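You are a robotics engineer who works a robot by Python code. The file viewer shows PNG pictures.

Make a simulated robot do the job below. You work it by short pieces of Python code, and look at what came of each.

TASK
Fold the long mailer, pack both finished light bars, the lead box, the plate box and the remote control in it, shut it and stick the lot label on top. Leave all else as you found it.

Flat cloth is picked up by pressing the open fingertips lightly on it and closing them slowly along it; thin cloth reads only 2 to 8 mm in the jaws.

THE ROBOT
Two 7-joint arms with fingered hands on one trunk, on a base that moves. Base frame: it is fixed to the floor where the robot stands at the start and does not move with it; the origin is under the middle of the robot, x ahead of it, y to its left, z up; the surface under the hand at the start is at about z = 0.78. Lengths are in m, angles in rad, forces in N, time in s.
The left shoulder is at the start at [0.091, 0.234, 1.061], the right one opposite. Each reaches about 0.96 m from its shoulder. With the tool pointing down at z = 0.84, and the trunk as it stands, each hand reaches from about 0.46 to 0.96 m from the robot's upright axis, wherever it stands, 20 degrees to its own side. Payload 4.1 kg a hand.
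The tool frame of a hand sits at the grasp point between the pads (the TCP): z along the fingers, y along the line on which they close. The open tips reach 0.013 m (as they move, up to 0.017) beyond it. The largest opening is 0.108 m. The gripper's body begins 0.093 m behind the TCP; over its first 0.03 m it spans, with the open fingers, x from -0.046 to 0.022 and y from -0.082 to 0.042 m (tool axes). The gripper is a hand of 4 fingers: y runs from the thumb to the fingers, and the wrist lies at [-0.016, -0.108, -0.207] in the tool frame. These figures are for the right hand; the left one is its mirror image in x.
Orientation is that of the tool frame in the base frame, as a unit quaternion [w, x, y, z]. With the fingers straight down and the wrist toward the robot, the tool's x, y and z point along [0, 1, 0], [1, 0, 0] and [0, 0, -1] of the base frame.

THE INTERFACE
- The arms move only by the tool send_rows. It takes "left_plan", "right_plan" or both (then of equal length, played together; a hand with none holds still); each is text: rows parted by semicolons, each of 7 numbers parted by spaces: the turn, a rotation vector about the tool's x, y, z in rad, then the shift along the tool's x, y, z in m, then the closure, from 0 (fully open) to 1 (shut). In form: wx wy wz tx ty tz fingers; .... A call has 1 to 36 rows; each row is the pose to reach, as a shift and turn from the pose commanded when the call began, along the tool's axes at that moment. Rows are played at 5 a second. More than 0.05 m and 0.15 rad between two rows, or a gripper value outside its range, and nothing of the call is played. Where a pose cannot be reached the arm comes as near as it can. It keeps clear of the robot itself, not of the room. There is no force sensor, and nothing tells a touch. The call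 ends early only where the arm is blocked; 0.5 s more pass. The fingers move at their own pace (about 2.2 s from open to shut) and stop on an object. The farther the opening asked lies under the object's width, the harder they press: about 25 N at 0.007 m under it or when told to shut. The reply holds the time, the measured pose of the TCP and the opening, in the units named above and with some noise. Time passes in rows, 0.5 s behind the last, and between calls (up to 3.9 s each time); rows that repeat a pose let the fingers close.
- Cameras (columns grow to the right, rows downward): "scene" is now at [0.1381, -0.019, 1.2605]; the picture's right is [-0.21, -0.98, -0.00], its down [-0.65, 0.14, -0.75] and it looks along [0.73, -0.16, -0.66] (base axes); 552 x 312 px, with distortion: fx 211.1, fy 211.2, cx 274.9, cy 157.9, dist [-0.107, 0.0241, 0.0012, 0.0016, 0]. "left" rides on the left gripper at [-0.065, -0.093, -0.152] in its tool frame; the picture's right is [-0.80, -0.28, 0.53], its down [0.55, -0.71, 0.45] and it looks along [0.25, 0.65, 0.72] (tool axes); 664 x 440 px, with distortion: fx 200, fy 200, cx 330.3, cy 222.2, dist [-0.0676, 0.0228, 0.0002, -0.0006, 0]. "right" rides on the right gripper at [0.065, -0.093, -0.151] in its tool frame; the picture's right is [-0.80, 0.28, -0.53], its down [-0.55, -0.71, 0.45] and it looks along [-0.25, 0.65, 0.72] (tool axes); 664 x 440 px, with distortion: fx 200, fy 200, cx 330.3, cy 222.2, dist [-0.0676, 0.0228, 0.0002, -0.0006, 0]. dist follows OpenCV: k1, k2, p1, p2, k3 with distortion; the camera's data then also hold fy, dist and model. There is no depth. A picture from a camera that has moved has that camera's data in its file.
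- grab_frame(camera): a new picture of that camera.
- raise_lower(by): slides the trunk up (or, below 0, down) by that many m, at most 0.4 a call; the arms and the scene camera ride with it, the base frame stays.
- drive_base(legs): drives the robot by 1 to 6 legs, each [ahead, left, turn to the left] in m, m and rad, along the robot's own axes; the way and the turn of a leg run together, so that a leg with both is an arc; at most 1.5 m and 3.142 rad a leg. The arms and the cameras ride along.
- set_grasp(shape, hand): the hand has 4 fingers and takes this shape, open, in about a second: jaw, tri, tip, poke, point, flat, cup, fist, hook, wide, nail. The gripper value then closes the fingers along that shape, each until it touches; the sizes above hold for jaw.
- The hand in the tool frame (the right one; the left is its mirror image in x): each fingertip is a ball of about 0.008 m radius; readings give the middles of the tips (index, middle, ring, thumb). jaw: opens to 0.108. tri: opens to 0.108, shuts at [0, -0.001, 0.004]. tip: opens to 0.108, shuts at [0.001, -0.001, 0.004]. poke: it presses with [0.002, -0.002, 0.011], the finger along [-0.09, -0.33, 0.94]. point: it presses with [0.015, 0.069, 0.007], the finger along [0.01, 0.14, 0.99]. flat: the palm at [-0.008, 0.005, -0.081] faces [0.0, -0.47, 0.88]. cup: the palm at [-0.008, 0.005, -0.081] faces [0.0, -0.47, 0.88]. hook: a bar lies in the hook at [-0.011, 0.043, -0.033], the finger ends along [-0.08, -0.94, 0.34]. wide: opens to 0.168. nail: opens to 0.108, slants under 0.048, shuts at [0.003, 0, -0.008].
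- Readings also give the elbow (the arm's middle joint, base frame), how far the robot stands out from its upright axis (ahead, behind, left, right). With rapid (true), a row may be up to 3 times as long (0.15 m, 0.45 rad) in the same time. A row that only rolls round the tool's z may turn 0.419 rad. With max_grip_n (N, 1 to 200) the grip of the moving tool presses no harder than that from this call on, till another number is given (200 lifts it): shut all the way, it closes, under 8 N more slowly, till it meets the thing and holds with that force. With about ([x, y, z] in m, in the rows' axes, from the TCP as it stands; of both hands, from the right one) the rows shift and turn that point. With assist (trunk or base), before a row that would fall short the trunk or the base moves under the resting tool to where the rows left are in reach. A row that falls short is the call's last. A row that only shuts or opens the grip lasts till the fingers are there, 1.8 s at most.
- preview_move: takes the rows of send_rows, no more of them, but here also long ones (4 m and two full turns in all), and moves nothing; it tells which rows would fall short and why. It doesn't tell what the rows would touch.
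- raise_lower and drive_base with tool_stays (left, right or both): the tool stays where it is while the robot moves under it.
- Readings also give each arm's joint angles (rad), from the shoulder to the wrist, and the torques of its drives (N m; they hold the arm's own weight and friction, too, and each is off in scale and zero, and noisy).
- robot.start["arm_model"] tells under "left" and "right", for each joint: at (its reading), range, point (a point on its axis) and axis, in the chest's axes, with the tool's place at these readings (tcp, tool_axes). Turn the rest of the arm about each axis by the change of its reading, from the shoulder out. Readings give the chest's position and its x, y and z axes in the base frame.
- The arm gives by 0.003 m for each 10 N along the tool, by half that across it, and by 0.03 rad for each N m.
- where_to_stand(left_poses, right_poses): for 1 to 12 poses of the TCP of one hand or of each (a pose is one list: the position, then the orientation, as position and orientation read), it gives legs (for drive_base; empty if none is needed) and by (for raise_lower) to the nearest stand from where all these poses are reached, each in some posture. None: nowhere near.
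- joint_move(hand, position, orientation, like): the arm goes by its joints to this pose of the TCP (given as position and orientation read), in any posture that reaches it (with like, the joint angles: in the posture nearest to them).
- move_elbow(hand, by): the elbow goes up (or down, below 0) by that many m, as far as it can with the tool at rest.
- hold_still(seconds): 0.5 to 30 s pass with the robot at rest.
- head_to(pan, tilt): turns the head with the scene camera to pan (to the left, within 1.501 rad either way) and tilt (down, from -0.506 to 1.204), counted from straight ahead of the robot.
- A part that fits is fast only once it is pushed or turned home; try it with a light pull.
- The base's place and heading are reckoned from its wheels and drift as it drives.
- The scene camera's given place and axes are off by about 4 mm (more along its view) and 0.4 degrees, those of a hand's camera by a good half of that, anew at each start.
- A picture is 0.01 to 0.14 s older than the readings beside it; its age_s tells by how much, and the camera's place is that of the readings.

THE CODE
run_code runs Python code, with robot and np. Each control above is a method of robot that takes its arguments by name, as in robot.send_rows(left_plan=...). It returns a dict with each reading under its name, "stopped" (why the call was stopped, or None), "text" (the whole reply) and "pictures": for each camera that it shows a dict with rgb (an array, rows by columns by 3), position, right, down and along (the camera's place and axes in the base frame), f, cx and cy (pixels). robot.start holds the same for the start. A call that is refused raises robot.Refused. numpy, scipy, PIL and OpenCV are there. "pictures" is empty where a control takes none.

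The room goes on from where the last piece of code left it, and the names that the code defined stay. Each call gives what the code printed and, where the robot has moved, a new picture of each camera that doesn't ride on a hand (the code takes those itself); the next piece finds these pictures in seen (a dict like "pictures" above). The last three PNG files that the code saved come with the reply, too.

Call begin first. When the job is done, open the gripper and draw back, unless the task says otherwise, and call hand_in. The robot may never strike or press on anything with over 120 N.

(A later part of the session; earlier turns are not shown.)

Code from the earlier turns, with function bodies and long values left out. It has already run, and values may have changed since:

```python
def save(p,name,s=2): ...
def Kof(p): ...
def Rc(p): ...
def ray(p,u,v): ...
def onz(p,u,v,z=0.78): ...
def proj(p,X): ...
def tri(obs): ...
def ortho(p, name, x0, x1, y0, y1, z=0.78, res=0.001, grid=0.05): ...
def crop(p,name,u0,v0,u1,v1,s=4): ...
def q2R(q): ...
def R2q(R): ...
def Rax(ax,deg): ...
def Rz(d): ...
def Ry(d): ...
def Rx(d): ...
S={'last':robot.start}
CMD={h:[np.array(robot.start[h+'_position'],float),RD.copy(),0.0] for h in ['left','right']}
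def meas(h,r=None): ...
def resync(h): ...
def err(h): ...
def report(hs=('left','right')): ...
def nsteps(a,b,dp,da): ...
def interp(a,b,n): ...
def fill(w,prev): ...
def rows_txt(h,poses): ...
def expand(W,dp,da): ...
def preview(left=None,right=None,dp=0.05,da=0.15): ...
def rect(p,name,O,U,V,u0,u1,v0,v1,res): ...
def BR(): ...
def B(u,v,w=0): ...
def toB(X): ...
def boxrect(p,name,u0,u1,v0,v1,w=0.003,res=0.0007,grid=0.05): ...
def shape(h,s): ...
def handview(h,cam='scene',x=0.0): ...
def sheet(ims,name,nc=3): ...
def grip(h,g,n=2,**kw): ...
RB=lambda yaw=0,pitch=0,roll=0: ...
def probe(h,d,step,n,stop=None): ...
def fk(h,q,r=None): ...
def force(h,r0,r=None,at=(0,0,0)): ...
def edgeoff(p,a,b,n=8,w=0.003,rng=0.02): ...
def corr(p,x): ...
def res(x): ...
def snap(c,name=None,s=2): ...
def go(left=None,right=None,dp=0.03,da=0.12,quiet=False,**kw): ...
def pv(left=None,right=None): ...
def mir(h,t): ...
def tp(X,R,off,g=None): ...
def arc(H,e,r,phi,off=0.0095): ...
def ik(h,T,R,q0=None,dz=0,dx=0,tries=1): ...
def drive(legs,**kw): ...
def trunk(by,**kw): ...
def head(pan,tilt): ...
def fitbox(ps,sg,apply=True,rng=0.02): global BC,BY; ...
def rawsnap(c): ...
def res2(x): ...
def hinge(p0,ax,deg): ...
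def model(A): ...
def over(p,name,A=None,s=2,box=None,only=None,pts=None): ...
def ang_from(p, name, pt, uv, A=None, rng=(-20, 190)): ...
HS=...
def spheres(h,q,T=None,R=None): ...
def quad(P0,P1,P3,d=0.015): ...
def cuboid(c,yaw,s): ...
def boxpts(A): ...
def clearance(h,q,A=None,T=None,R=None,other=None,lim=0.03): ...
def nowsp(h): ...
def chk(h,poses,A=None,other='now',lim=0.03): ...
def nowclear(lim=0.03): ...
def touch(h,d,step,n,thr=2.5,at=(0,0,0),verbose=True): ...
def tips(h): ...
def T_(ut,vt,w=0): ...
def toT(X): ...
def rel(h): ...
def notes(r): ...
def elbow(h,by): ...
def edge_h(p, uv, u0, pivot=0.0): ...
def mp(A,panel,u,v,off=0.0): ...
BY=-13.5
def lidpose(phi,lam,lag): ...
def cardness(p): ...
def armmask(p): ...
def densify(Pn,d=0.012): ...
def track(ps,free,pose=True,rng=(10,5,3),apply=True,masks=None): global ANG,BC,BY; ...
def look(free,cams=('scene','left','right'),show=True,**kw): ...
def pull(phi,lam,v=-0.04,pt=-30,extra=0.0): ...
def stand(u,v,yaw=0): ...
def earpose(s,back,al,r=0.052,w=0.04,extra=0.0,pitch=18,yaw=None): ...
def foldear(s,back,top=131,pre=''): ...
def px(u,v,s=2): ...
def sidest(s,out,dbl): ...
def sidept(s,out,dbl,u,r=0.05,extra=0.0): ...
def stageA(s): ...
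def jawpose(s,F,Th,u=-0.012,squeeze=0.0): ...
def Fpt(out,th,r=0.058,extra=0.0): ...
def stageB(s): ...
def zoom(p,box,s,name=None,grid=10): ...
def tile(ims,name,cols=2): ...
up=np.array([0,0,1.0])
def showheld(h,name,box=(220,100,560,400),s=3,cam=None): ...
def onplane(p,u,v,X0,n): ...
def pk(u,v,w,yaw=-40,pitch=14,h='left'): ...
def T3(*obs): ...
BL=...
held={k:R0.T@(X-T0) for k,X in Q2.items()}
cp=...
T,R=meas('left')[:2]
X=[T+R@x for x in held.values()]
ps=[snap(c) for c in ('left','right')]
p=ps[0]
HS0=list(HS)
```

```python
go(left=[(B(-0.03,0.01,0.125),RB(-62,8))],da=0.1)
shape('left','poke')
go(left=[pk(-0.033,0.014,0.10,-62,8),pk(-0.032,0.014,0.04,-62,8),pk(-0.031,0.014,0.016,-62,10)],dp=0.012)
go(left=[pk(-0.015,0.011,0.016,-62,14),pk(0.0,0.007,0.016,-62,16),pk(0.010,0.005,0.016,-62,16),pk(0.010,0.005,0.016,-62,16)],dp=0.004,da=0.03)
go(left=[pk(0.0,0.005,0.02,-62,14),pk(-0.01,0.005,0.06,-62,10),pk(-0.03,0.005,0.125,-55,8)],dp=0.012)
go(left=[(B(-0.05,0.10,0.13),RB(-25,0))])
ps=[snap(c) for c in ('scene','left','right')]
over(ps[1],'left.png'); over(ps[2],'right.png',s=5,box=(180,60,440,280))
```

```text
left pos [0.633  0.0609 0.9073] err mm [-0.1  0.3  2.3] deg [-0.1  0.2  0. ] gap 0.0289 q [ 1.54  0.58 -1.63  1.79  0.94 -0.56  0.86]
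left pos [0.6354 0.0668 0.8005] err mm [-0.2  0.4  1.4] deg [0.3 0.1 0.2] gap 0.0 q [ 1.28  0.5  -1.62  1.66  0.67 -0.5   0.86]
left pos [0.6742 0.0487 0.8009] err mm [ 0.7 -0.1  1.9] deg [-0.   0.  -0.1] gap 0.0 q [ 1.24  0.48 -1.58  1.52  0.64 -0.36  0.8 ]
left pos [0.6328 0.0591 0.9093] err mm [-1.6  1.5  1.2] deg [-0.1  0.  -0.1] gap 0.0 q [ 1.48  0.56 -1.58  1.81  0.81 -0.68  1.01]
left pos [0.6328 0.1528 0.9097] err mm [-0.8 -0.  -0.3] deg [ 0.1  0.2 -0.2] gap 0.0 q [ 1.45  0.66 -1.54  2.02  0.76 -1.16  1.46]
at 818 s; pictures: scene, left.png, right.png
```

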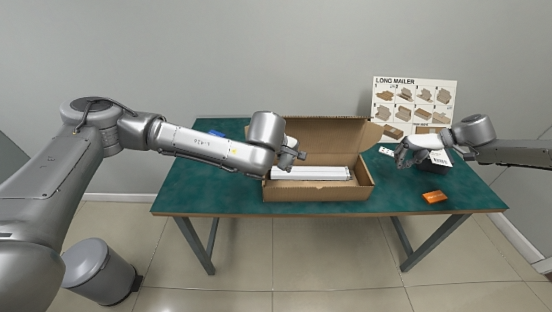

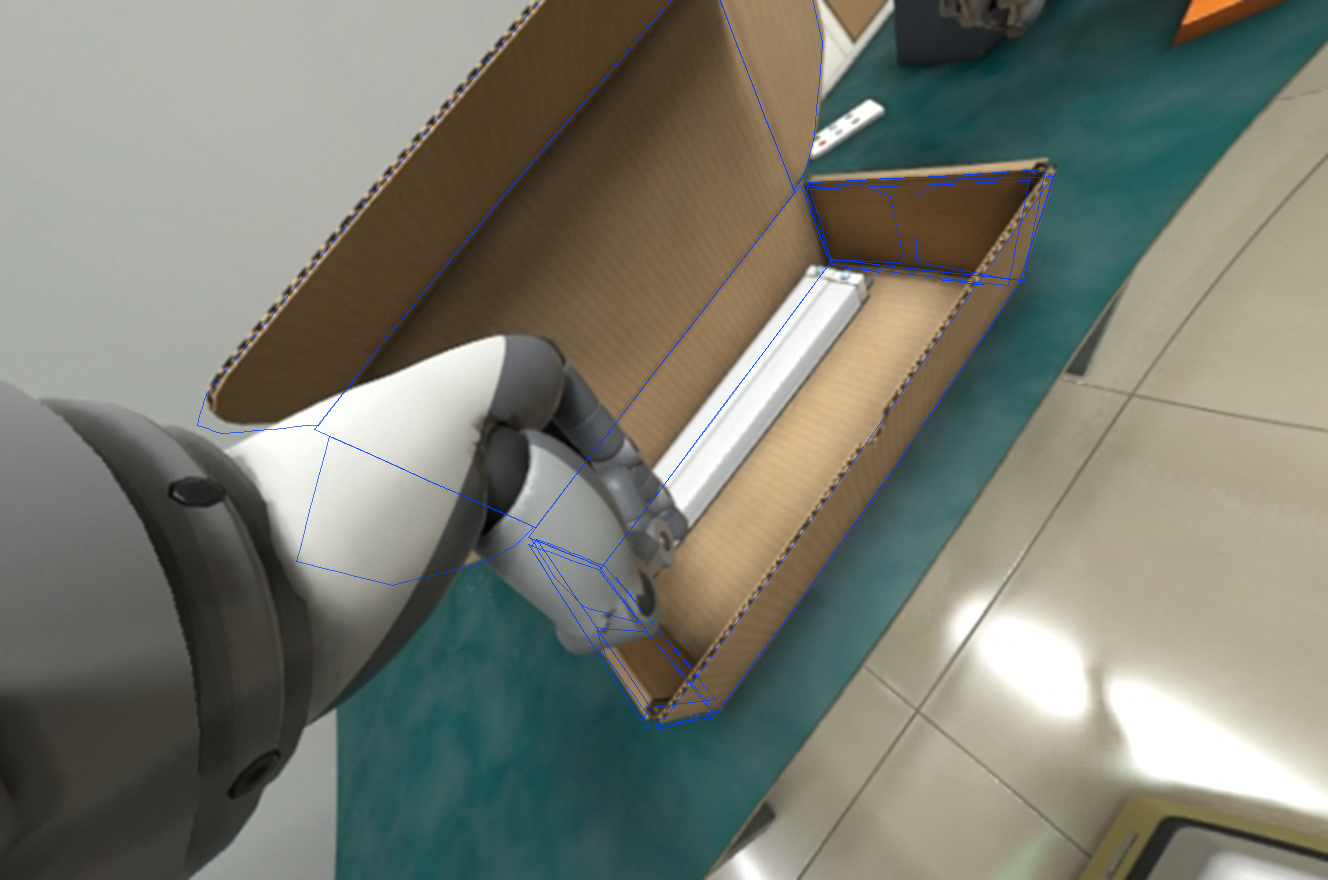

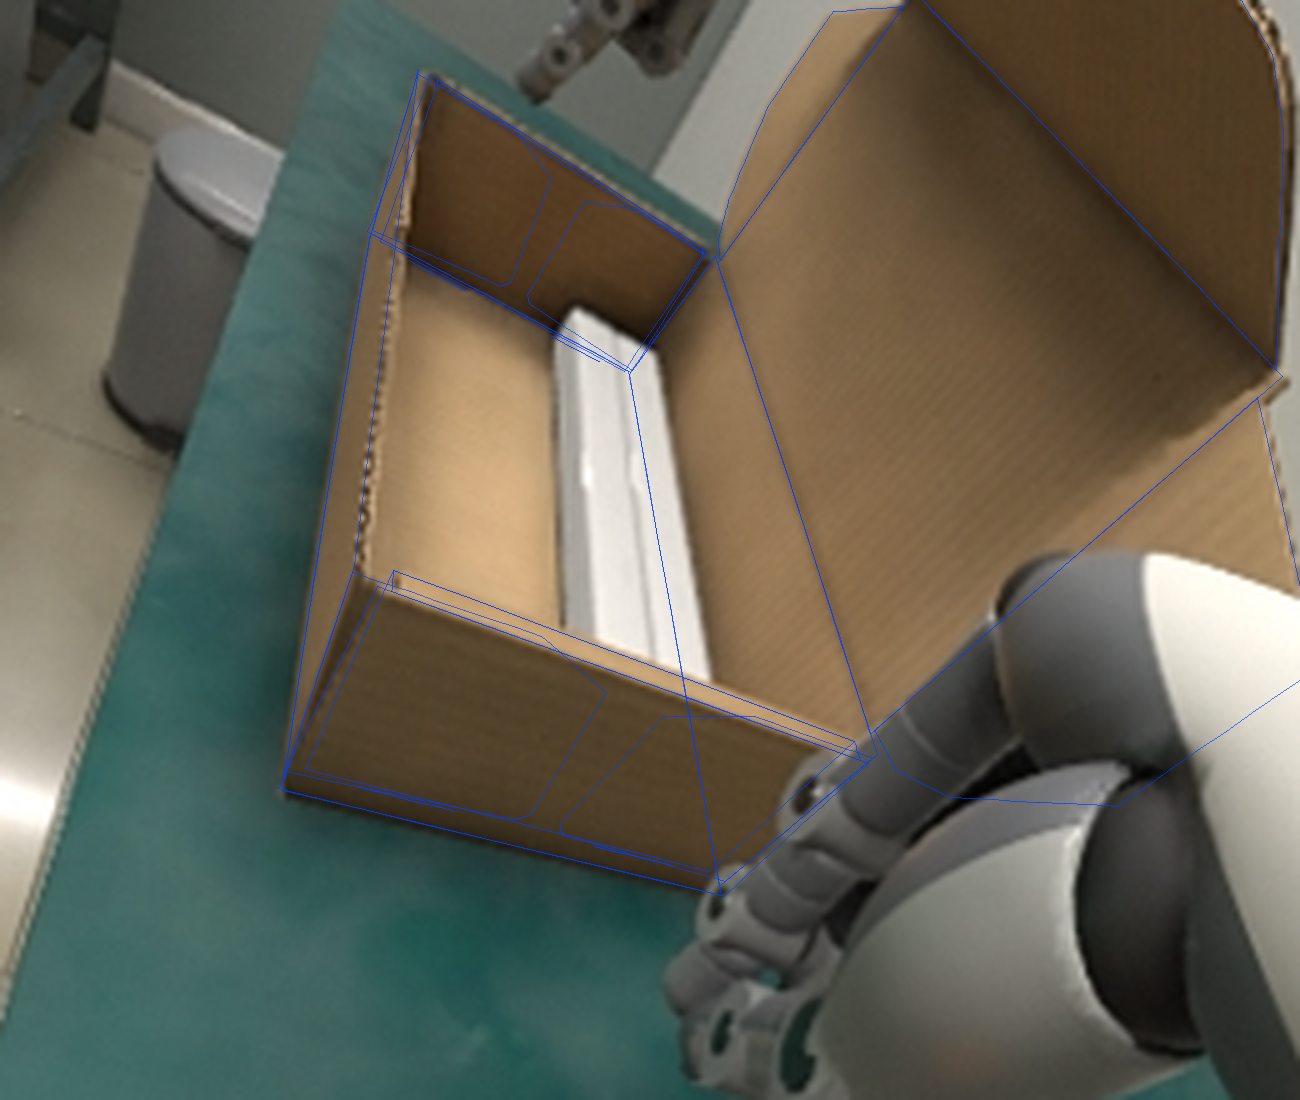

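```python
HS[:]=HS0+[((0.003,-0.040,-0.055),0.012,'thMCP'),((-0.012,0.046,-0.038),0.010,'PIP')]
go(left=[(B(-0.04,0.33,0.14),RB(-20,5)),(B(0.10,0.40,0.13),RB(0,0))],dp=0.035)
shape('left','jaw')
drive([[0.18,0.03,0]],tool_stays='right')
cb=np.mean(BL,axis=0); db=(BL[0]-BL[1])+(BL[3]-BL[2]); yb=np.degrees(np.arctan2(db[1],db[0]))-BY; print(toB(cb),yb)
Rb=RB(yb,0); Gb=np.array([cb[0],cb[1],0.78])-0.007*Rb[:,0]
path=[(Gb+0.10*up,RB(30,0),0),(Gb+0.08*up,Rb,0),(Gb+0.0135*up,Rb,0)]
chk('left',path); pv(left=path)
p=snap('left'); over(p,'left.png',pts=BL)
```

```text
left pos [0.8459 0.4137 0.9128] err mm [-0.6  1.7  2.8] deg [-0.1  0.3 -0.1] gap 0.0 q [ 1.35  1.06 -1.54  1.74  0.91 -0.93  1.27]
[] None [0.2339, 0.3254, -0.224]
[0.303  0.425  0.0166] 58.5670761340119
0 ikerr 0.0 margin 0.70 [ 1.3  0.8 -1.4  1.5  0.8 -1.3  1.7] {}
1 ikerr 0.0 margin 0.53 [ 1.4  0.7 -1.6  1.3  1.  -1.5  2.1] {}
2 ikerr 0.0 margin 0.53 [ 1.2  0.6 -1.5  1.2  0.8 -1.5  2. ] {}
4 rows: ['every row is in reach']
at 827 s; pictures: scene, left.png
```

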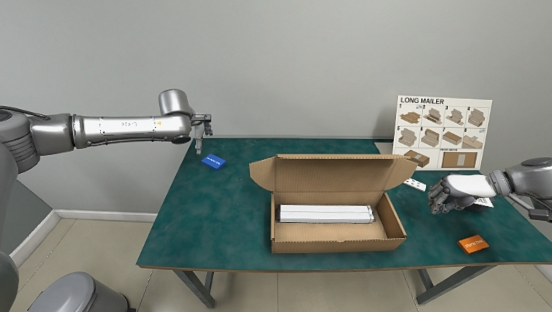

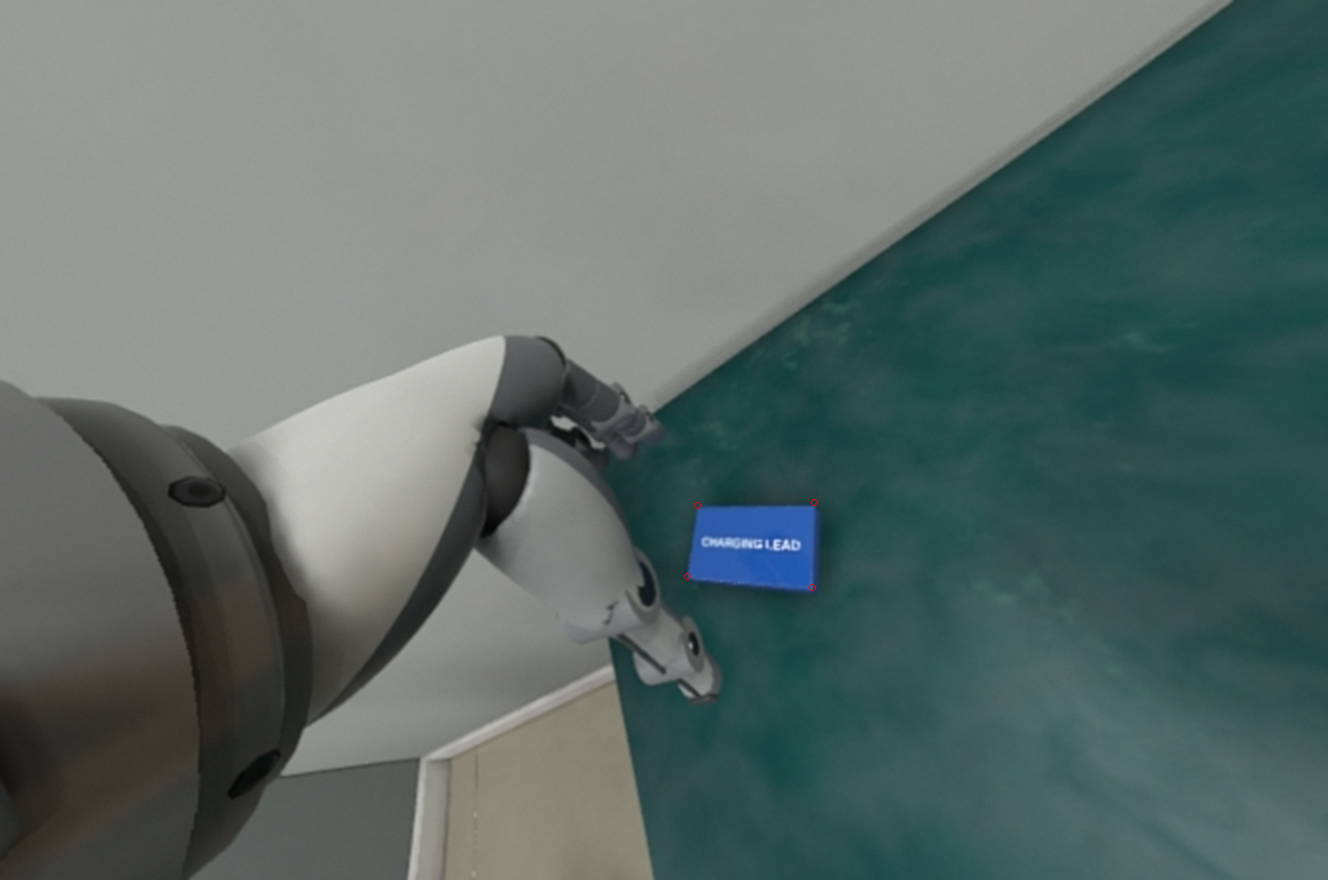

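```python
go(left=path[:2],da=0.1); go(left=[(Gb+0.036*up,)]*2,dp=0.012)
p=snap('left')
import cv2
def quad(p,mask,z):
    cs,_=cv2.findContours(mask.astype(np.uint8),cv2.RETR_EXTERNAL,cv2.CHAIN_APPROX_NONE); c=max(cs,key=cv2.contourArea)[:,0]
    return np.array([onz(p,a,b,z) for a,b in c])
over(p,'left.png',s=4,box=(240,170,460,390),pts=BL)
print(np.round(tips('left')*1000,1)); print([np.round(meas('left')[1].T@(X-meas('left')[0])*1000,1) for X in BL])
```

```text
left pos [1.054  0.386  0.8604] err mm [-0.9 -0.4  0.4] deg [-0.2  0.2  0.3] gap 0.106 q [ 1.33  0.69 -1.5   1.35  0.95 -1.53  2.07]
left pos [1.0572 0.387  0.8161] err mm [2.3 0.6 0.1] deg [-0.2  0.2  0.1] gap 0.106 q [ 1.27  0.64 -1.52  1.28  0.9  -1.48  2.08]
[[349.5 468.6  31.2]
 [335.7 479.7  32. ]
 [319.8 489.5  36.1]
 [271.6 373.5  34.5]]
[array([-19.5,  43.2,  19.3]), array([-19.4, -47. ,  19.7]), array([ 36. , -46.9,  19.6]), array([35.8, 43.2, 19.3])]
at 831 s; pictures: scene, left.png
```

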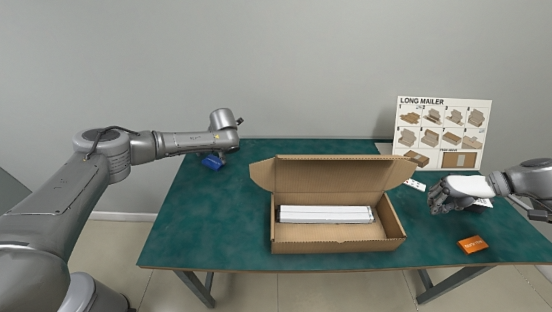

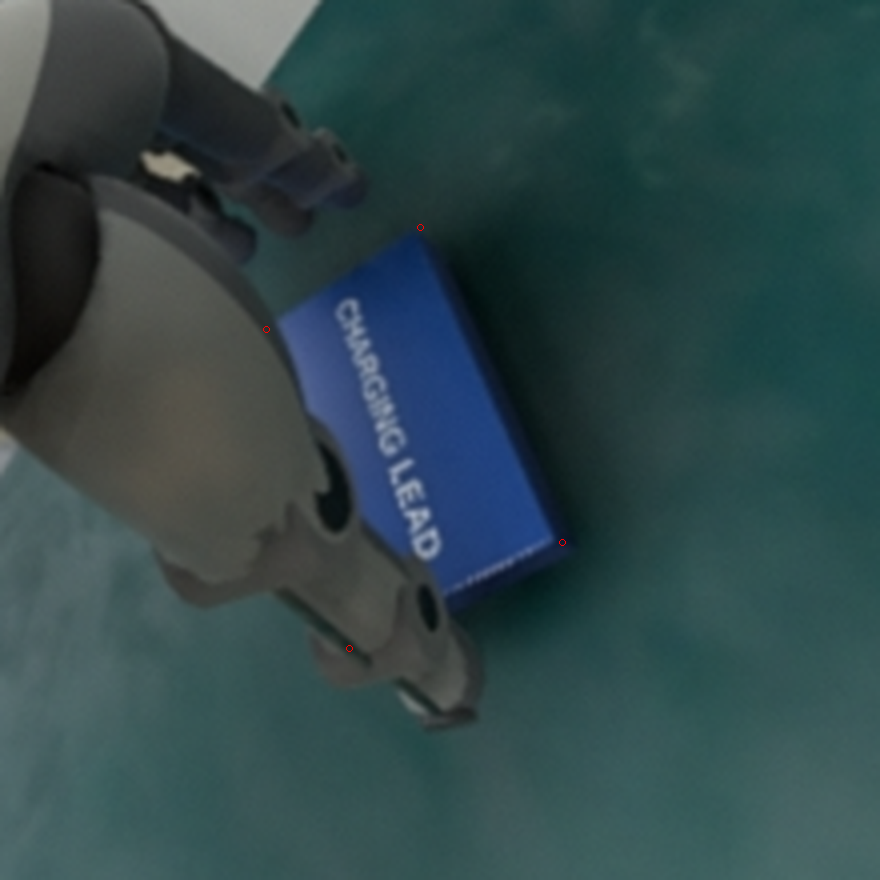

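```python
Gb2=Gb-0.0015*Rb[:,1]
go(left=[(Gb2+0.022*up,),(Gb2+0.014*up,),(Gb2+0.014*up,)],dp=0.006)
grip('left',1.0,max_grip_n=12)
go(left=[(None,)]*2)
T0,R0=meas('left')[:2]; print(np.round(tips('left')*1000,1))
held={k:R0.T@(X-T0) for k,X in enumerate(BL)}
go(left=[(Gb2+0.05*up,)]*2,dp=0.008)
p=showheld('left','c1.png',box=(240,170,460,390),s=4); print(S['last']['left_fingertips'])
```

```text
left pos [1.0542 0.3851 0.7947] err mm [ 0.3 -0.3  0.7] deg [-0.2  0.2  0.1] gap 0.106 q [ 1.26  0.62 -1.55  1.25  0.89 -1.45  2.09]
left pos [1.0544 0.3852 0.7949] err mm [ 0.5 -0.2  0.9] deg [-0.2  0.2  0.1] gap 0.0935 q [ 1.26  0.62 -1.54  1.25  0.89 -1.45  2.09]
[[341.9 461.5   8.8]
 [326.5 467.8  10.9]
 [310.7 477.9  14.9]
 [277.  379.4  11.9]]
left pos [1.0544 0.3872 0.8275] err mm [ 0.5  1.8 -2.5] deg [-0.2  0.2  0.1] gap 0.092 q [ 1.29  0.66 -1.51  1.31  0.91 -1.5   2.08]
[[-0.0073, 0.0508, 0.0063], [0.009, 0.05, 0.0049], [0.0267, 0.0498, 0.0006], [0.006, -0.0512, 0.0032]]
at 837 s; pictures: scene, c1.png
```

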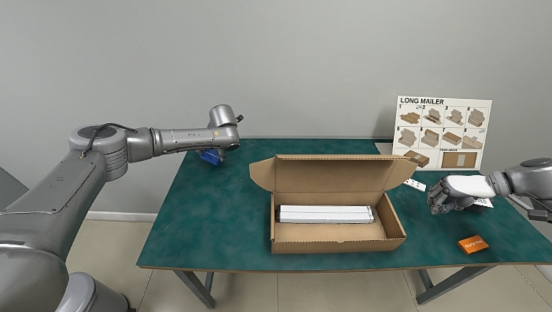

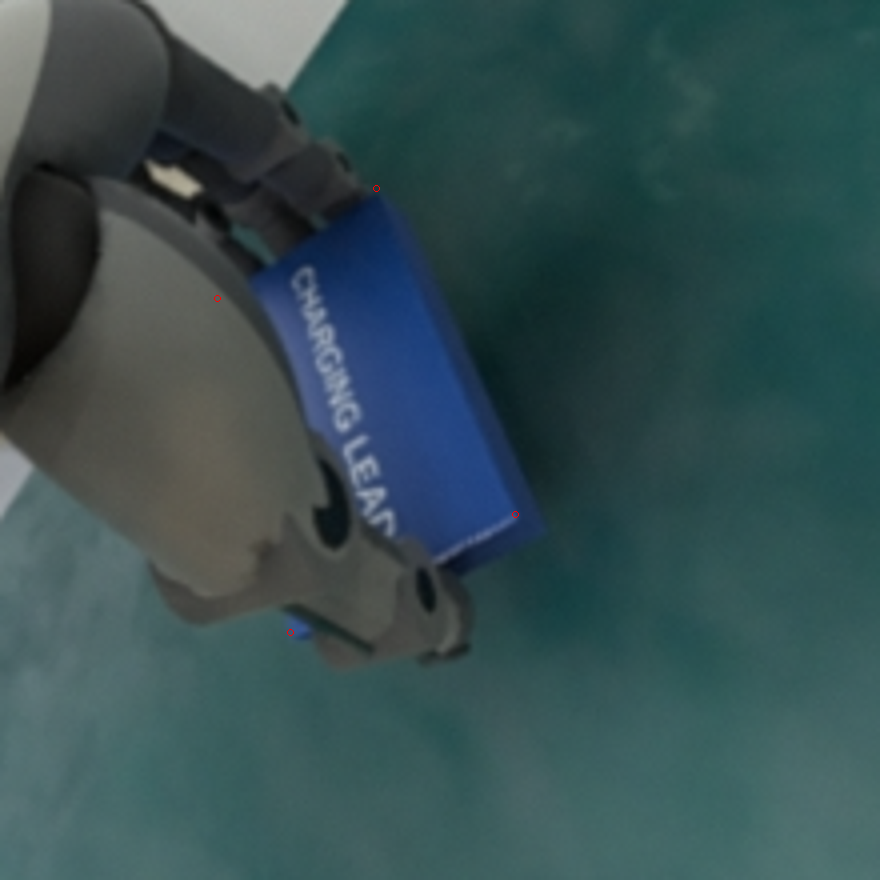

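```python
go(left=[(Gb2+0.10*up,),(B(0.27,0.44,0.13),RB(0,0)),(B(0.20,0.42,0.13),RB(-45,0))],da=0.12)
drive([[-0.18,-0.03,0]],tool_stays='right')
print(toB(meas('left')[0]))
ps=look(['back','lid','tuck'],show=False)
cp=[(B(-0.04,0.33,0.135),RB(-60,0)),(B(-0.05,0.15,0.125),RB(-85,0)),(B(-0.029,0.10,0.10),RB(-88,0)),(B(-0.029,0.10,0.06),RB(-88,0)),(B(-0.029,0.10,0.018),RB(-88,0))]
chk('left',cp,lim=0.04); pv(left=cp)
```

```text
left pos [0.9471 0.4099 0.9098] err mm [-1.3  0.6 -0.2] deg [ 0.1 -0.1 -0.2] gap 0.0899 q [ 1.39  1.23 -1.6   1.89  1.42 -0.56  0.26]
[] None [0.0486, 0.3372, -0.222]
[0.017  0.3912 0.1309]
track n 503 mad 0.48 d [-1.9  0.6 -0.3] {'back': 85.8, 'lid': 2.3, 'tuck': 60.1}
0 ikerr 0.0 margin 0.48 [ 1.2  1.2 -1.4  2.   1.5 -0.7  0.1] {}
1 ikerr 0.0 margin 0.68 [ 1.3  0.8 -1.2  1.8  1.6 -0.9 -0.2] {}
2 ikerr 0.0 margin 0.86 [ 1.2  0.6 -1.2  1.6  1.5 -1.  -0.3] {'tuck': ('flange', 13)}
3 ikerr 0.0 margin 0.91 [ 1.1  0.5 -1.1  1.6  1.5 -1.  -0.4] {'tuck': ('wrist', 14), 'feL': ('thMCP', 39), 'spL': ('thMCP', 35), 'inL': ('thMCP', 35)}
4 ikerr 0.0 margin 0.90 [ 1.1  0.5 -1.1  1.6  1.4 -1.  -0.4] {'front': ('knuckle', 35), 'tuck': ('wrist', 31), 'feL': ('thMCP', 29), 'outL': ('thMCP', 32), 'spL': ('thMCP', 25), 'inL': ('thMCP', 24)}
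5 rows: ['every row is in reach']
at 846 s; pictures: scene
```

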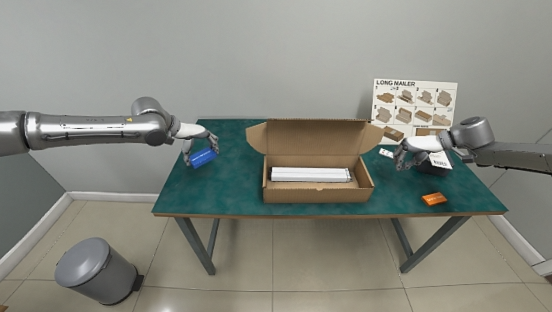

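```python
cp=[(B(-0.04,0.33,0.135),RB(-60,0)),(B(-0.055,0.15,0.125),RB(-85,0)),(B(-0.04,0.10,0.11),RB(-89,0)),(B(-0.038,0.10,0.06),RB(-89,0)),(B(-0.031,0.10,0.035),RB(-89,0))]
go(left=cp[:3],dp=0.025,da=0.09); go(left=cp[3:]+cp[-1:],dp=0.01)
ps=[snap(c) for c in ('scene','left','right')]
over(ps[1],'left.png'); over(ps[2],'right.png',s=5,box=(180,20,440,260))
```

```text
left pos [0.6419 0.1521 0.89  ] err mm [-0.2  0.4  0. ] deg [-0.2  0.1  0.1] gap 0.0893 q [ 1.48  0.68 -1.49  1.73  1.76 -0.71 -0.33]
left pos [0.6514 0.1479 0.8148] err mm [ 0.5 -1.8 -0.2] deg [-0.3  0.   0.2] gap 0.0884 q [ 1.4   0.6  -1.54  1.61  1.73 -0.65 -0.41]
at 852 s; pictures: scene, left.png, right.png
```

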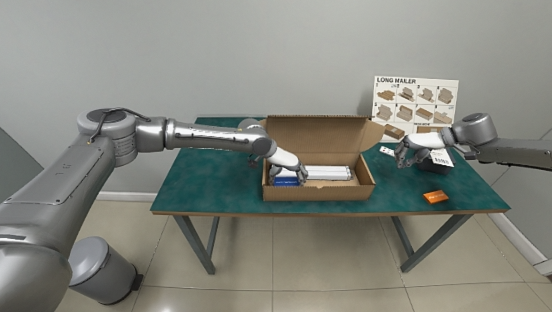

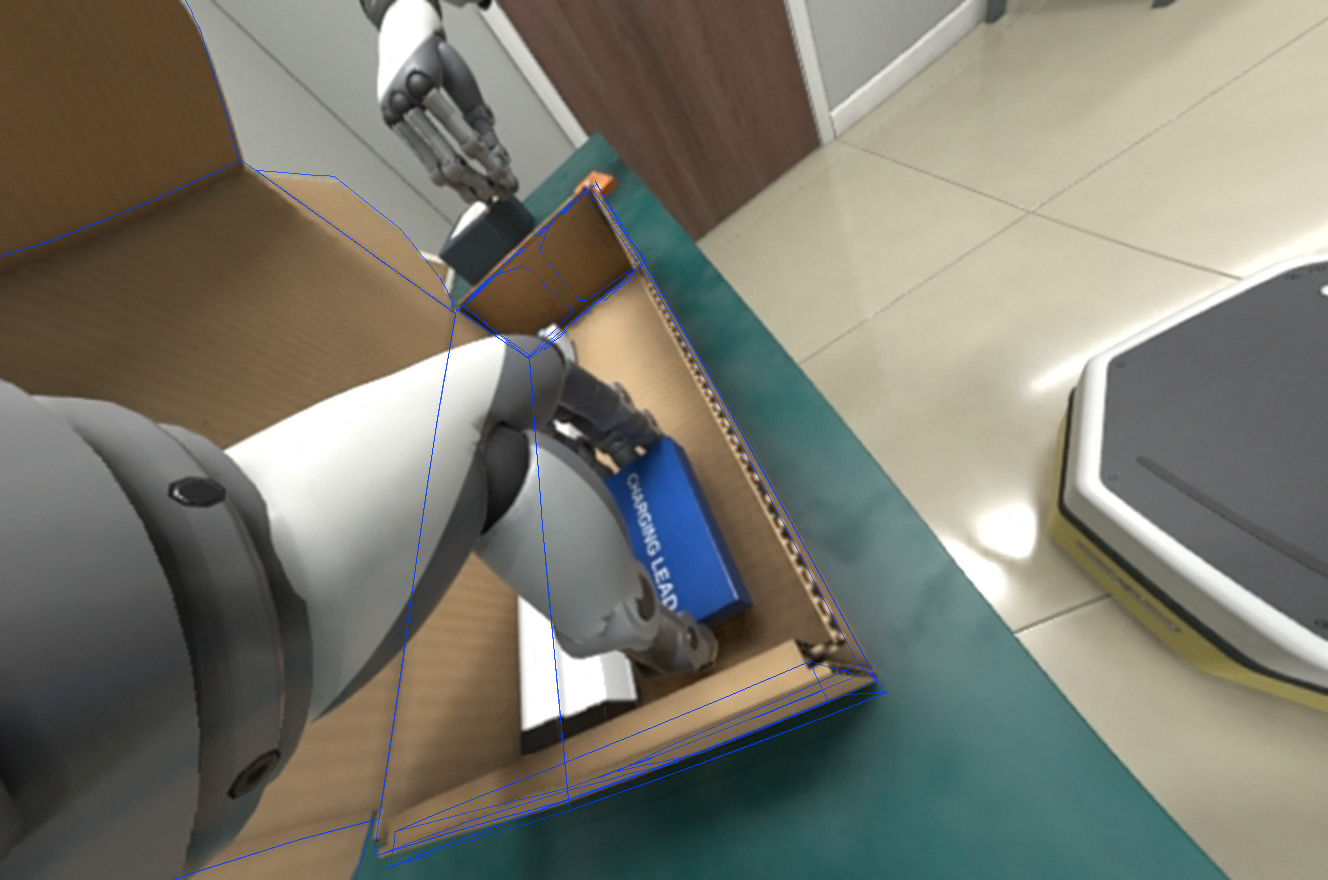

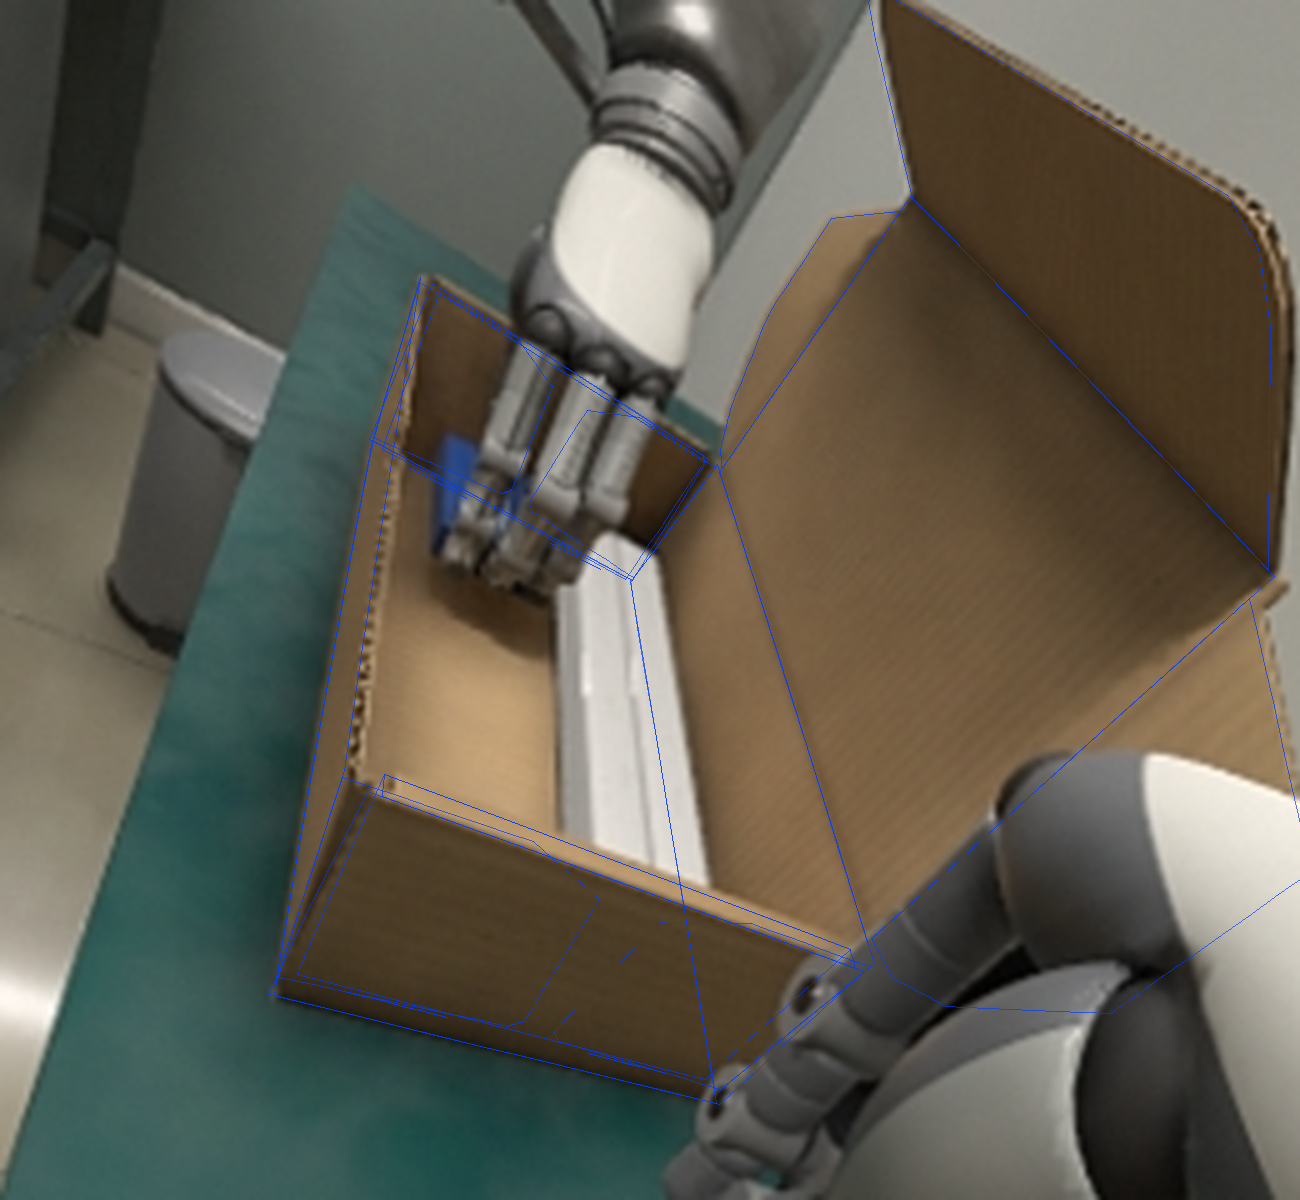

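```python
go(left=[(B(-0.027,0.099,0.024),)]*2,dp=0.005)
go(left=[(B(-0.027,0.099,0.018),)]*3,dp=0.003)
grip('left',0.08)
print(np.round(tips('left')*1000,1))
go(left=[(B(-0.029,0.098,0.04),),(B(-0.04,0.098,0.07),),(B(-0.045,0.10,0.115),),(B(-0.06,0.16,0.13),RB(-70,0),0.6)],dp=0.012)
go(left=[(B(-0.04,0.27,0.125),RB(-65,8),1.0)])
ps=look(['back','lid','tuck'],show=False)
over(ps[0],'scene.png',s=6,box=(230,90,420,220));over(ps[1],'left.png')
```

```text
left pos [0.6555 0.1468 0.8035] err mm [ 0.9 -1.  -0.5] deg [-0.3  0.   0.2] gap 0.0884 q [ 1.38  0.59 -1.53  1.58  1.74 -0.65 -0.44]
left pos [0.655  0.1447 0.7969] err mm [ 0.4 -3.1 -1.1] deg [-0.3  0.   0.2] gap 0.0884 q [ 1.37  0.58 -1.53  1.57  1.73 -0.65 -0.44]
[[-33.9  42.9  11.2]
 [-15.6  40.3  13.9]
 [  2.   42.   17.1]
 [-20.8 151.7  14.2]]
left pos [0.6365 0.2117 0.9101] err mm [ 0.3 -3.   0.1] deg [ 0.2  0.1 -0. ] gap 0.0476 q [ 1.5   0.88 -1.6   2.    1.32 -0.61  0.33]
left pos [0.6798 0.3161 0.9053] err mm [-0.8 -1.2  0.3] deg [-0.1  0.  -0.2] gap 0.0018 q [ 1.42  1.16 -1.62  2.06  1.43 -0.41  0.11]
track n 602 mad 0.52 d [ 0.9 -1.5  0.4] {'back': 83.8, 'lid': 4.4, 'tuck': 60.5}
at 861 s; pictures: scene, scene.png, left.png
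```

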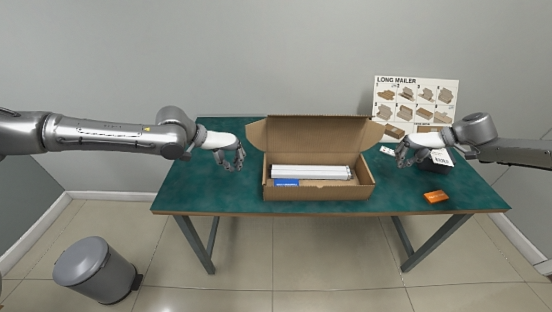

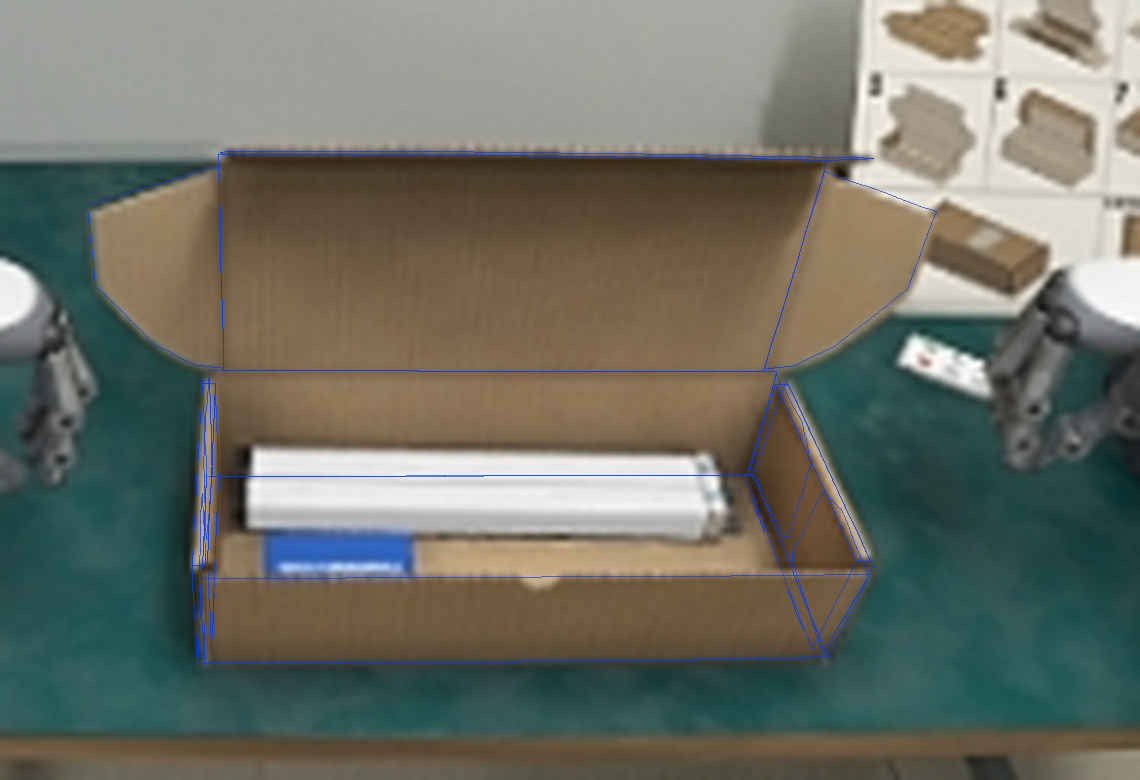

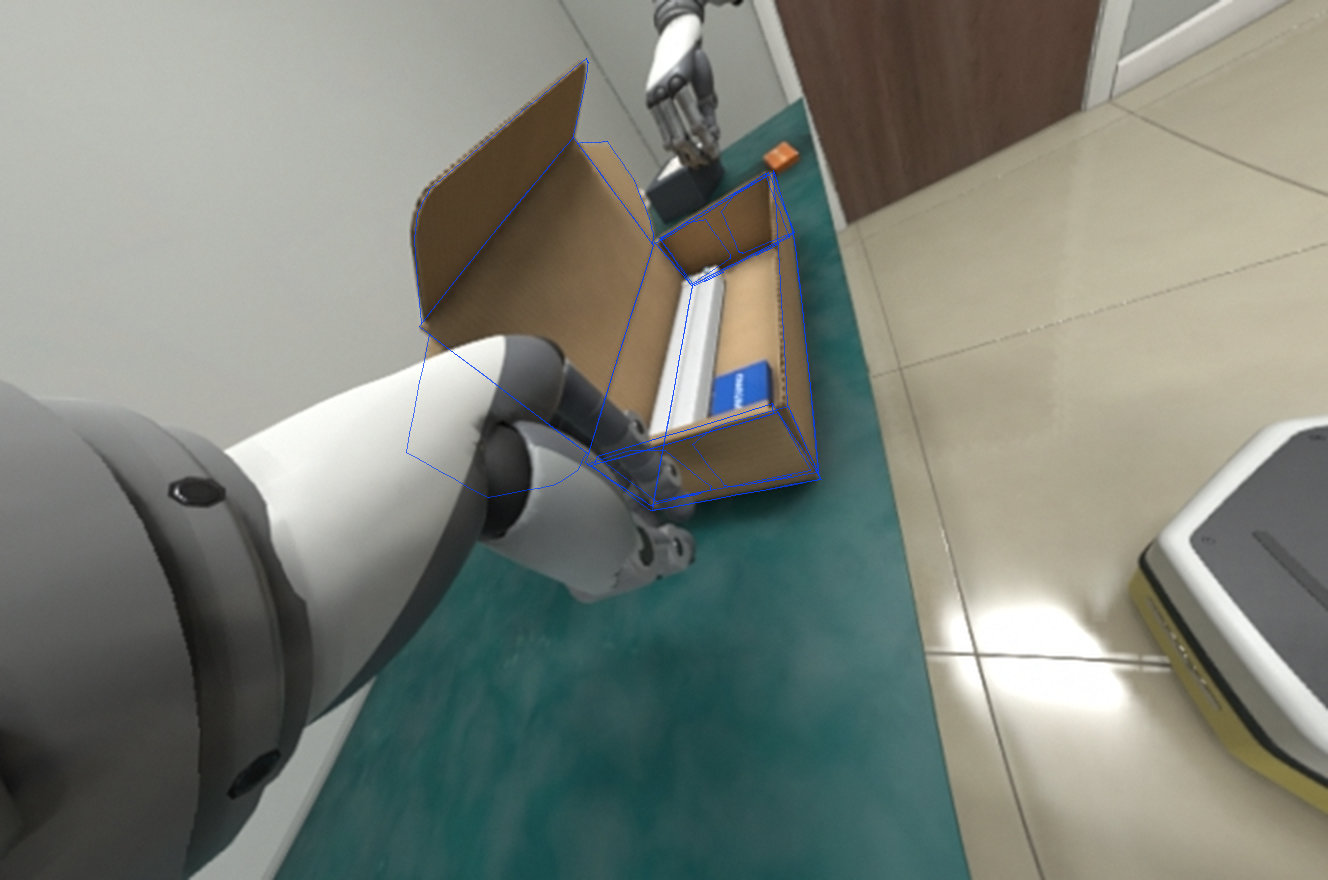

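```python
drive([[0.0,-0.28,0]],tool_stays='both')
vs=[(B(-0.01,-0.52,0.16),RB(15,-10),1.0),(B(0.08,-0.40,0.14),RB(10,0),1.0),(B(0.02,-0.36,0.12),RB(-20,-10),1.0)]
chk('right',vs,lim=0.05); pv(right=vs)
print(toB(np.array([*S['last']['robot x, y, heading'][:2],0.78])))
```

```text
[] None [-0.012, 0.065, -0.224]
0 ikerr 0.0 margin 0.00 [ 1.9  1.3 -2.4  1.5 -0.9  0.5  3. ] {}
1 ikerr 1.3 margin 0.00 [ 1.9  0.9 -2.6  1.4 -0.5  0.2  3. ] {}
2 ikerr 0.0 margin 0.39 [ 1.8  1.  -2.2  1.9  1.2 -0.9  1.8] {}
5 rows: ['right hand would fall short: row 4, 5 (row 4: joint 5, 7 at its end (1 is at the shoulder); short by 0.025 m and 0.192 rad; another posture of the arm reaches the last pose; with assist the robot looks for a place from which the rows are in reach)']
[-0.6592 -0.1271  0.    ]
at 869 s; pictures: scene
```

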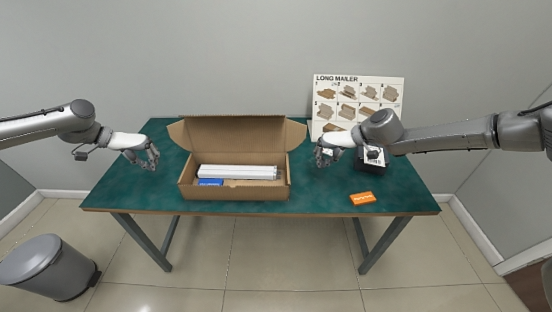

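```python
from scipy.spatial.transform import Rotation as Rot
def jm(h,pos,R,like):
    q=Rot.from_matrix(R).as_quat(); q=[q[3],q[0],q[1],q[2]]
    r=robot.joint_move(hand=h,position=[float(x) for x in pos],orientation=[float(x) for x in q],like=list(like)); S['last']=r
    print(r['stopped'],notes(r)); g=CMD[h][2]; resync(h); CMD[h][2]=g; report([h])
go(right=[(B(-0.10,-0.38,0.20),RB(55,10))])
print(S['last']['right_joint angles'])
t=(B(-0.10,-0.40,0.20),RB(25,5))
pv(right=[t])
print(ik('right',t[0],t[1],np.array([1.2,0.9,-1.3,2.0,0.7,-1.0,1.3])))
print(ik('right',t[0],t[1],np.array(S['last']['right_joint angles'])))
```

```text
right pos [ 0.4774 -0.3063  0.9787] err mm [-0.2 -1.3 -1.3] deg [-0.1  0.1  0. ] gap 0.0 q [ 1.81  1.52 -2.22  2.   -0.43  0.28  1.95]
[1.812, 1.525, -2.222, 1.997, -0.431, 0.284, 1.95]
2 rows: ['every row is in reach']
(array([ 0.6948,  1.3945, -0.6888,  2.3813,  0.9997, -1.0468,  0.7983]), np.float64(0.001104778457489343), np.float64(0.13198467341364095))
(array([ 1.4841,  1.5838, -1.7181,  2.3831,  0.8253, -0.6612,  1.0908]), np.float64(0.009756509404368341), np.float64(0.1301289694030454))
at 871 s; pictures: scene
```

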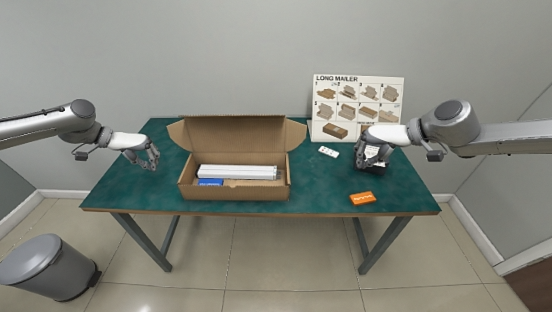

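```python
t=(B(-0.07,-0.42,0.20),RB(25,0))
jm('right',t[0],t[1],[1.0,1.3,-1.1,2.2,0.9,-0.9,0.95])
chk('right',vs,lim=0.05); pv(right=vs)
```

```text
None []
right pos [ 0.4978 -0.3497  0.9808] err mm [0. 0. 0.] deg [0. 0. 0.] gap 0.0 q [ 0.9   1.43 -0.88  2.26  1.16 -1.01  0.72]
0 ikerr 0.0 margin 0.64 [ 1.1  1.4 -1.1  1.9  1.3 -1.   0.5] {}
1 ikerr 0.0 margin 0.76 [ 1.1  1.1 -1.2  1.8  1.  -1.   0.9] {}
2 ikerr 0.0 margin 0.62 [ 1.3  1.  -1.5  1.9  1.  -1.3  1.6] {}
4 rows: ['every row is in reach']
at 875 s; pictures: scene
```

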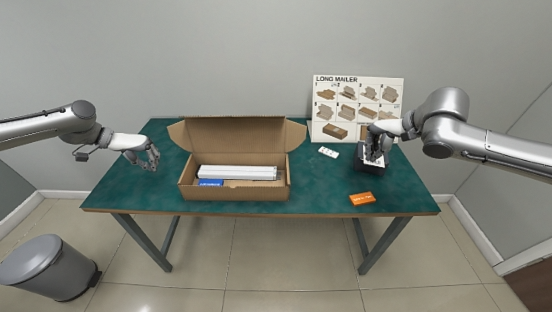

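```python
V=[]
for i,w in enumerate(vs):
    go(right=[w]); go(right=[(None,)]*2,quiet=True); V.append(snap('right','c%d.png'%(i+1)))
```

```text
right pos [ 0.5333 -0.4633  0.9397] err mm [-1.2 -1.9 -0.3] deg [ 0.  -0.1  0. ] gap 0.0 q [ 0.95  1.35 -0.94  1.88  1.31 -1.11  0.52]
right pos [ 0.6489 -0.3644  0.9184] err mm [ 0.2 -0.2 -1.6] deg [-0.2  0.1 -0. ] gap 0.0 q [ 1.01  1.03 -0.99  1.76  0.93 -1.11  0.81]
right pos [ 0.6001 -0.3135  0.8994] err mm [ 1.1 -1.5 -0.6] deg [ 0.  -0.2 -0.1] gap 0.0 q [ 1.03  0.93 -1.01  1.89  0.88 -1.56  1.44]
at 885 s; pictures: scene, c1.png, c2.png, c3.png
```

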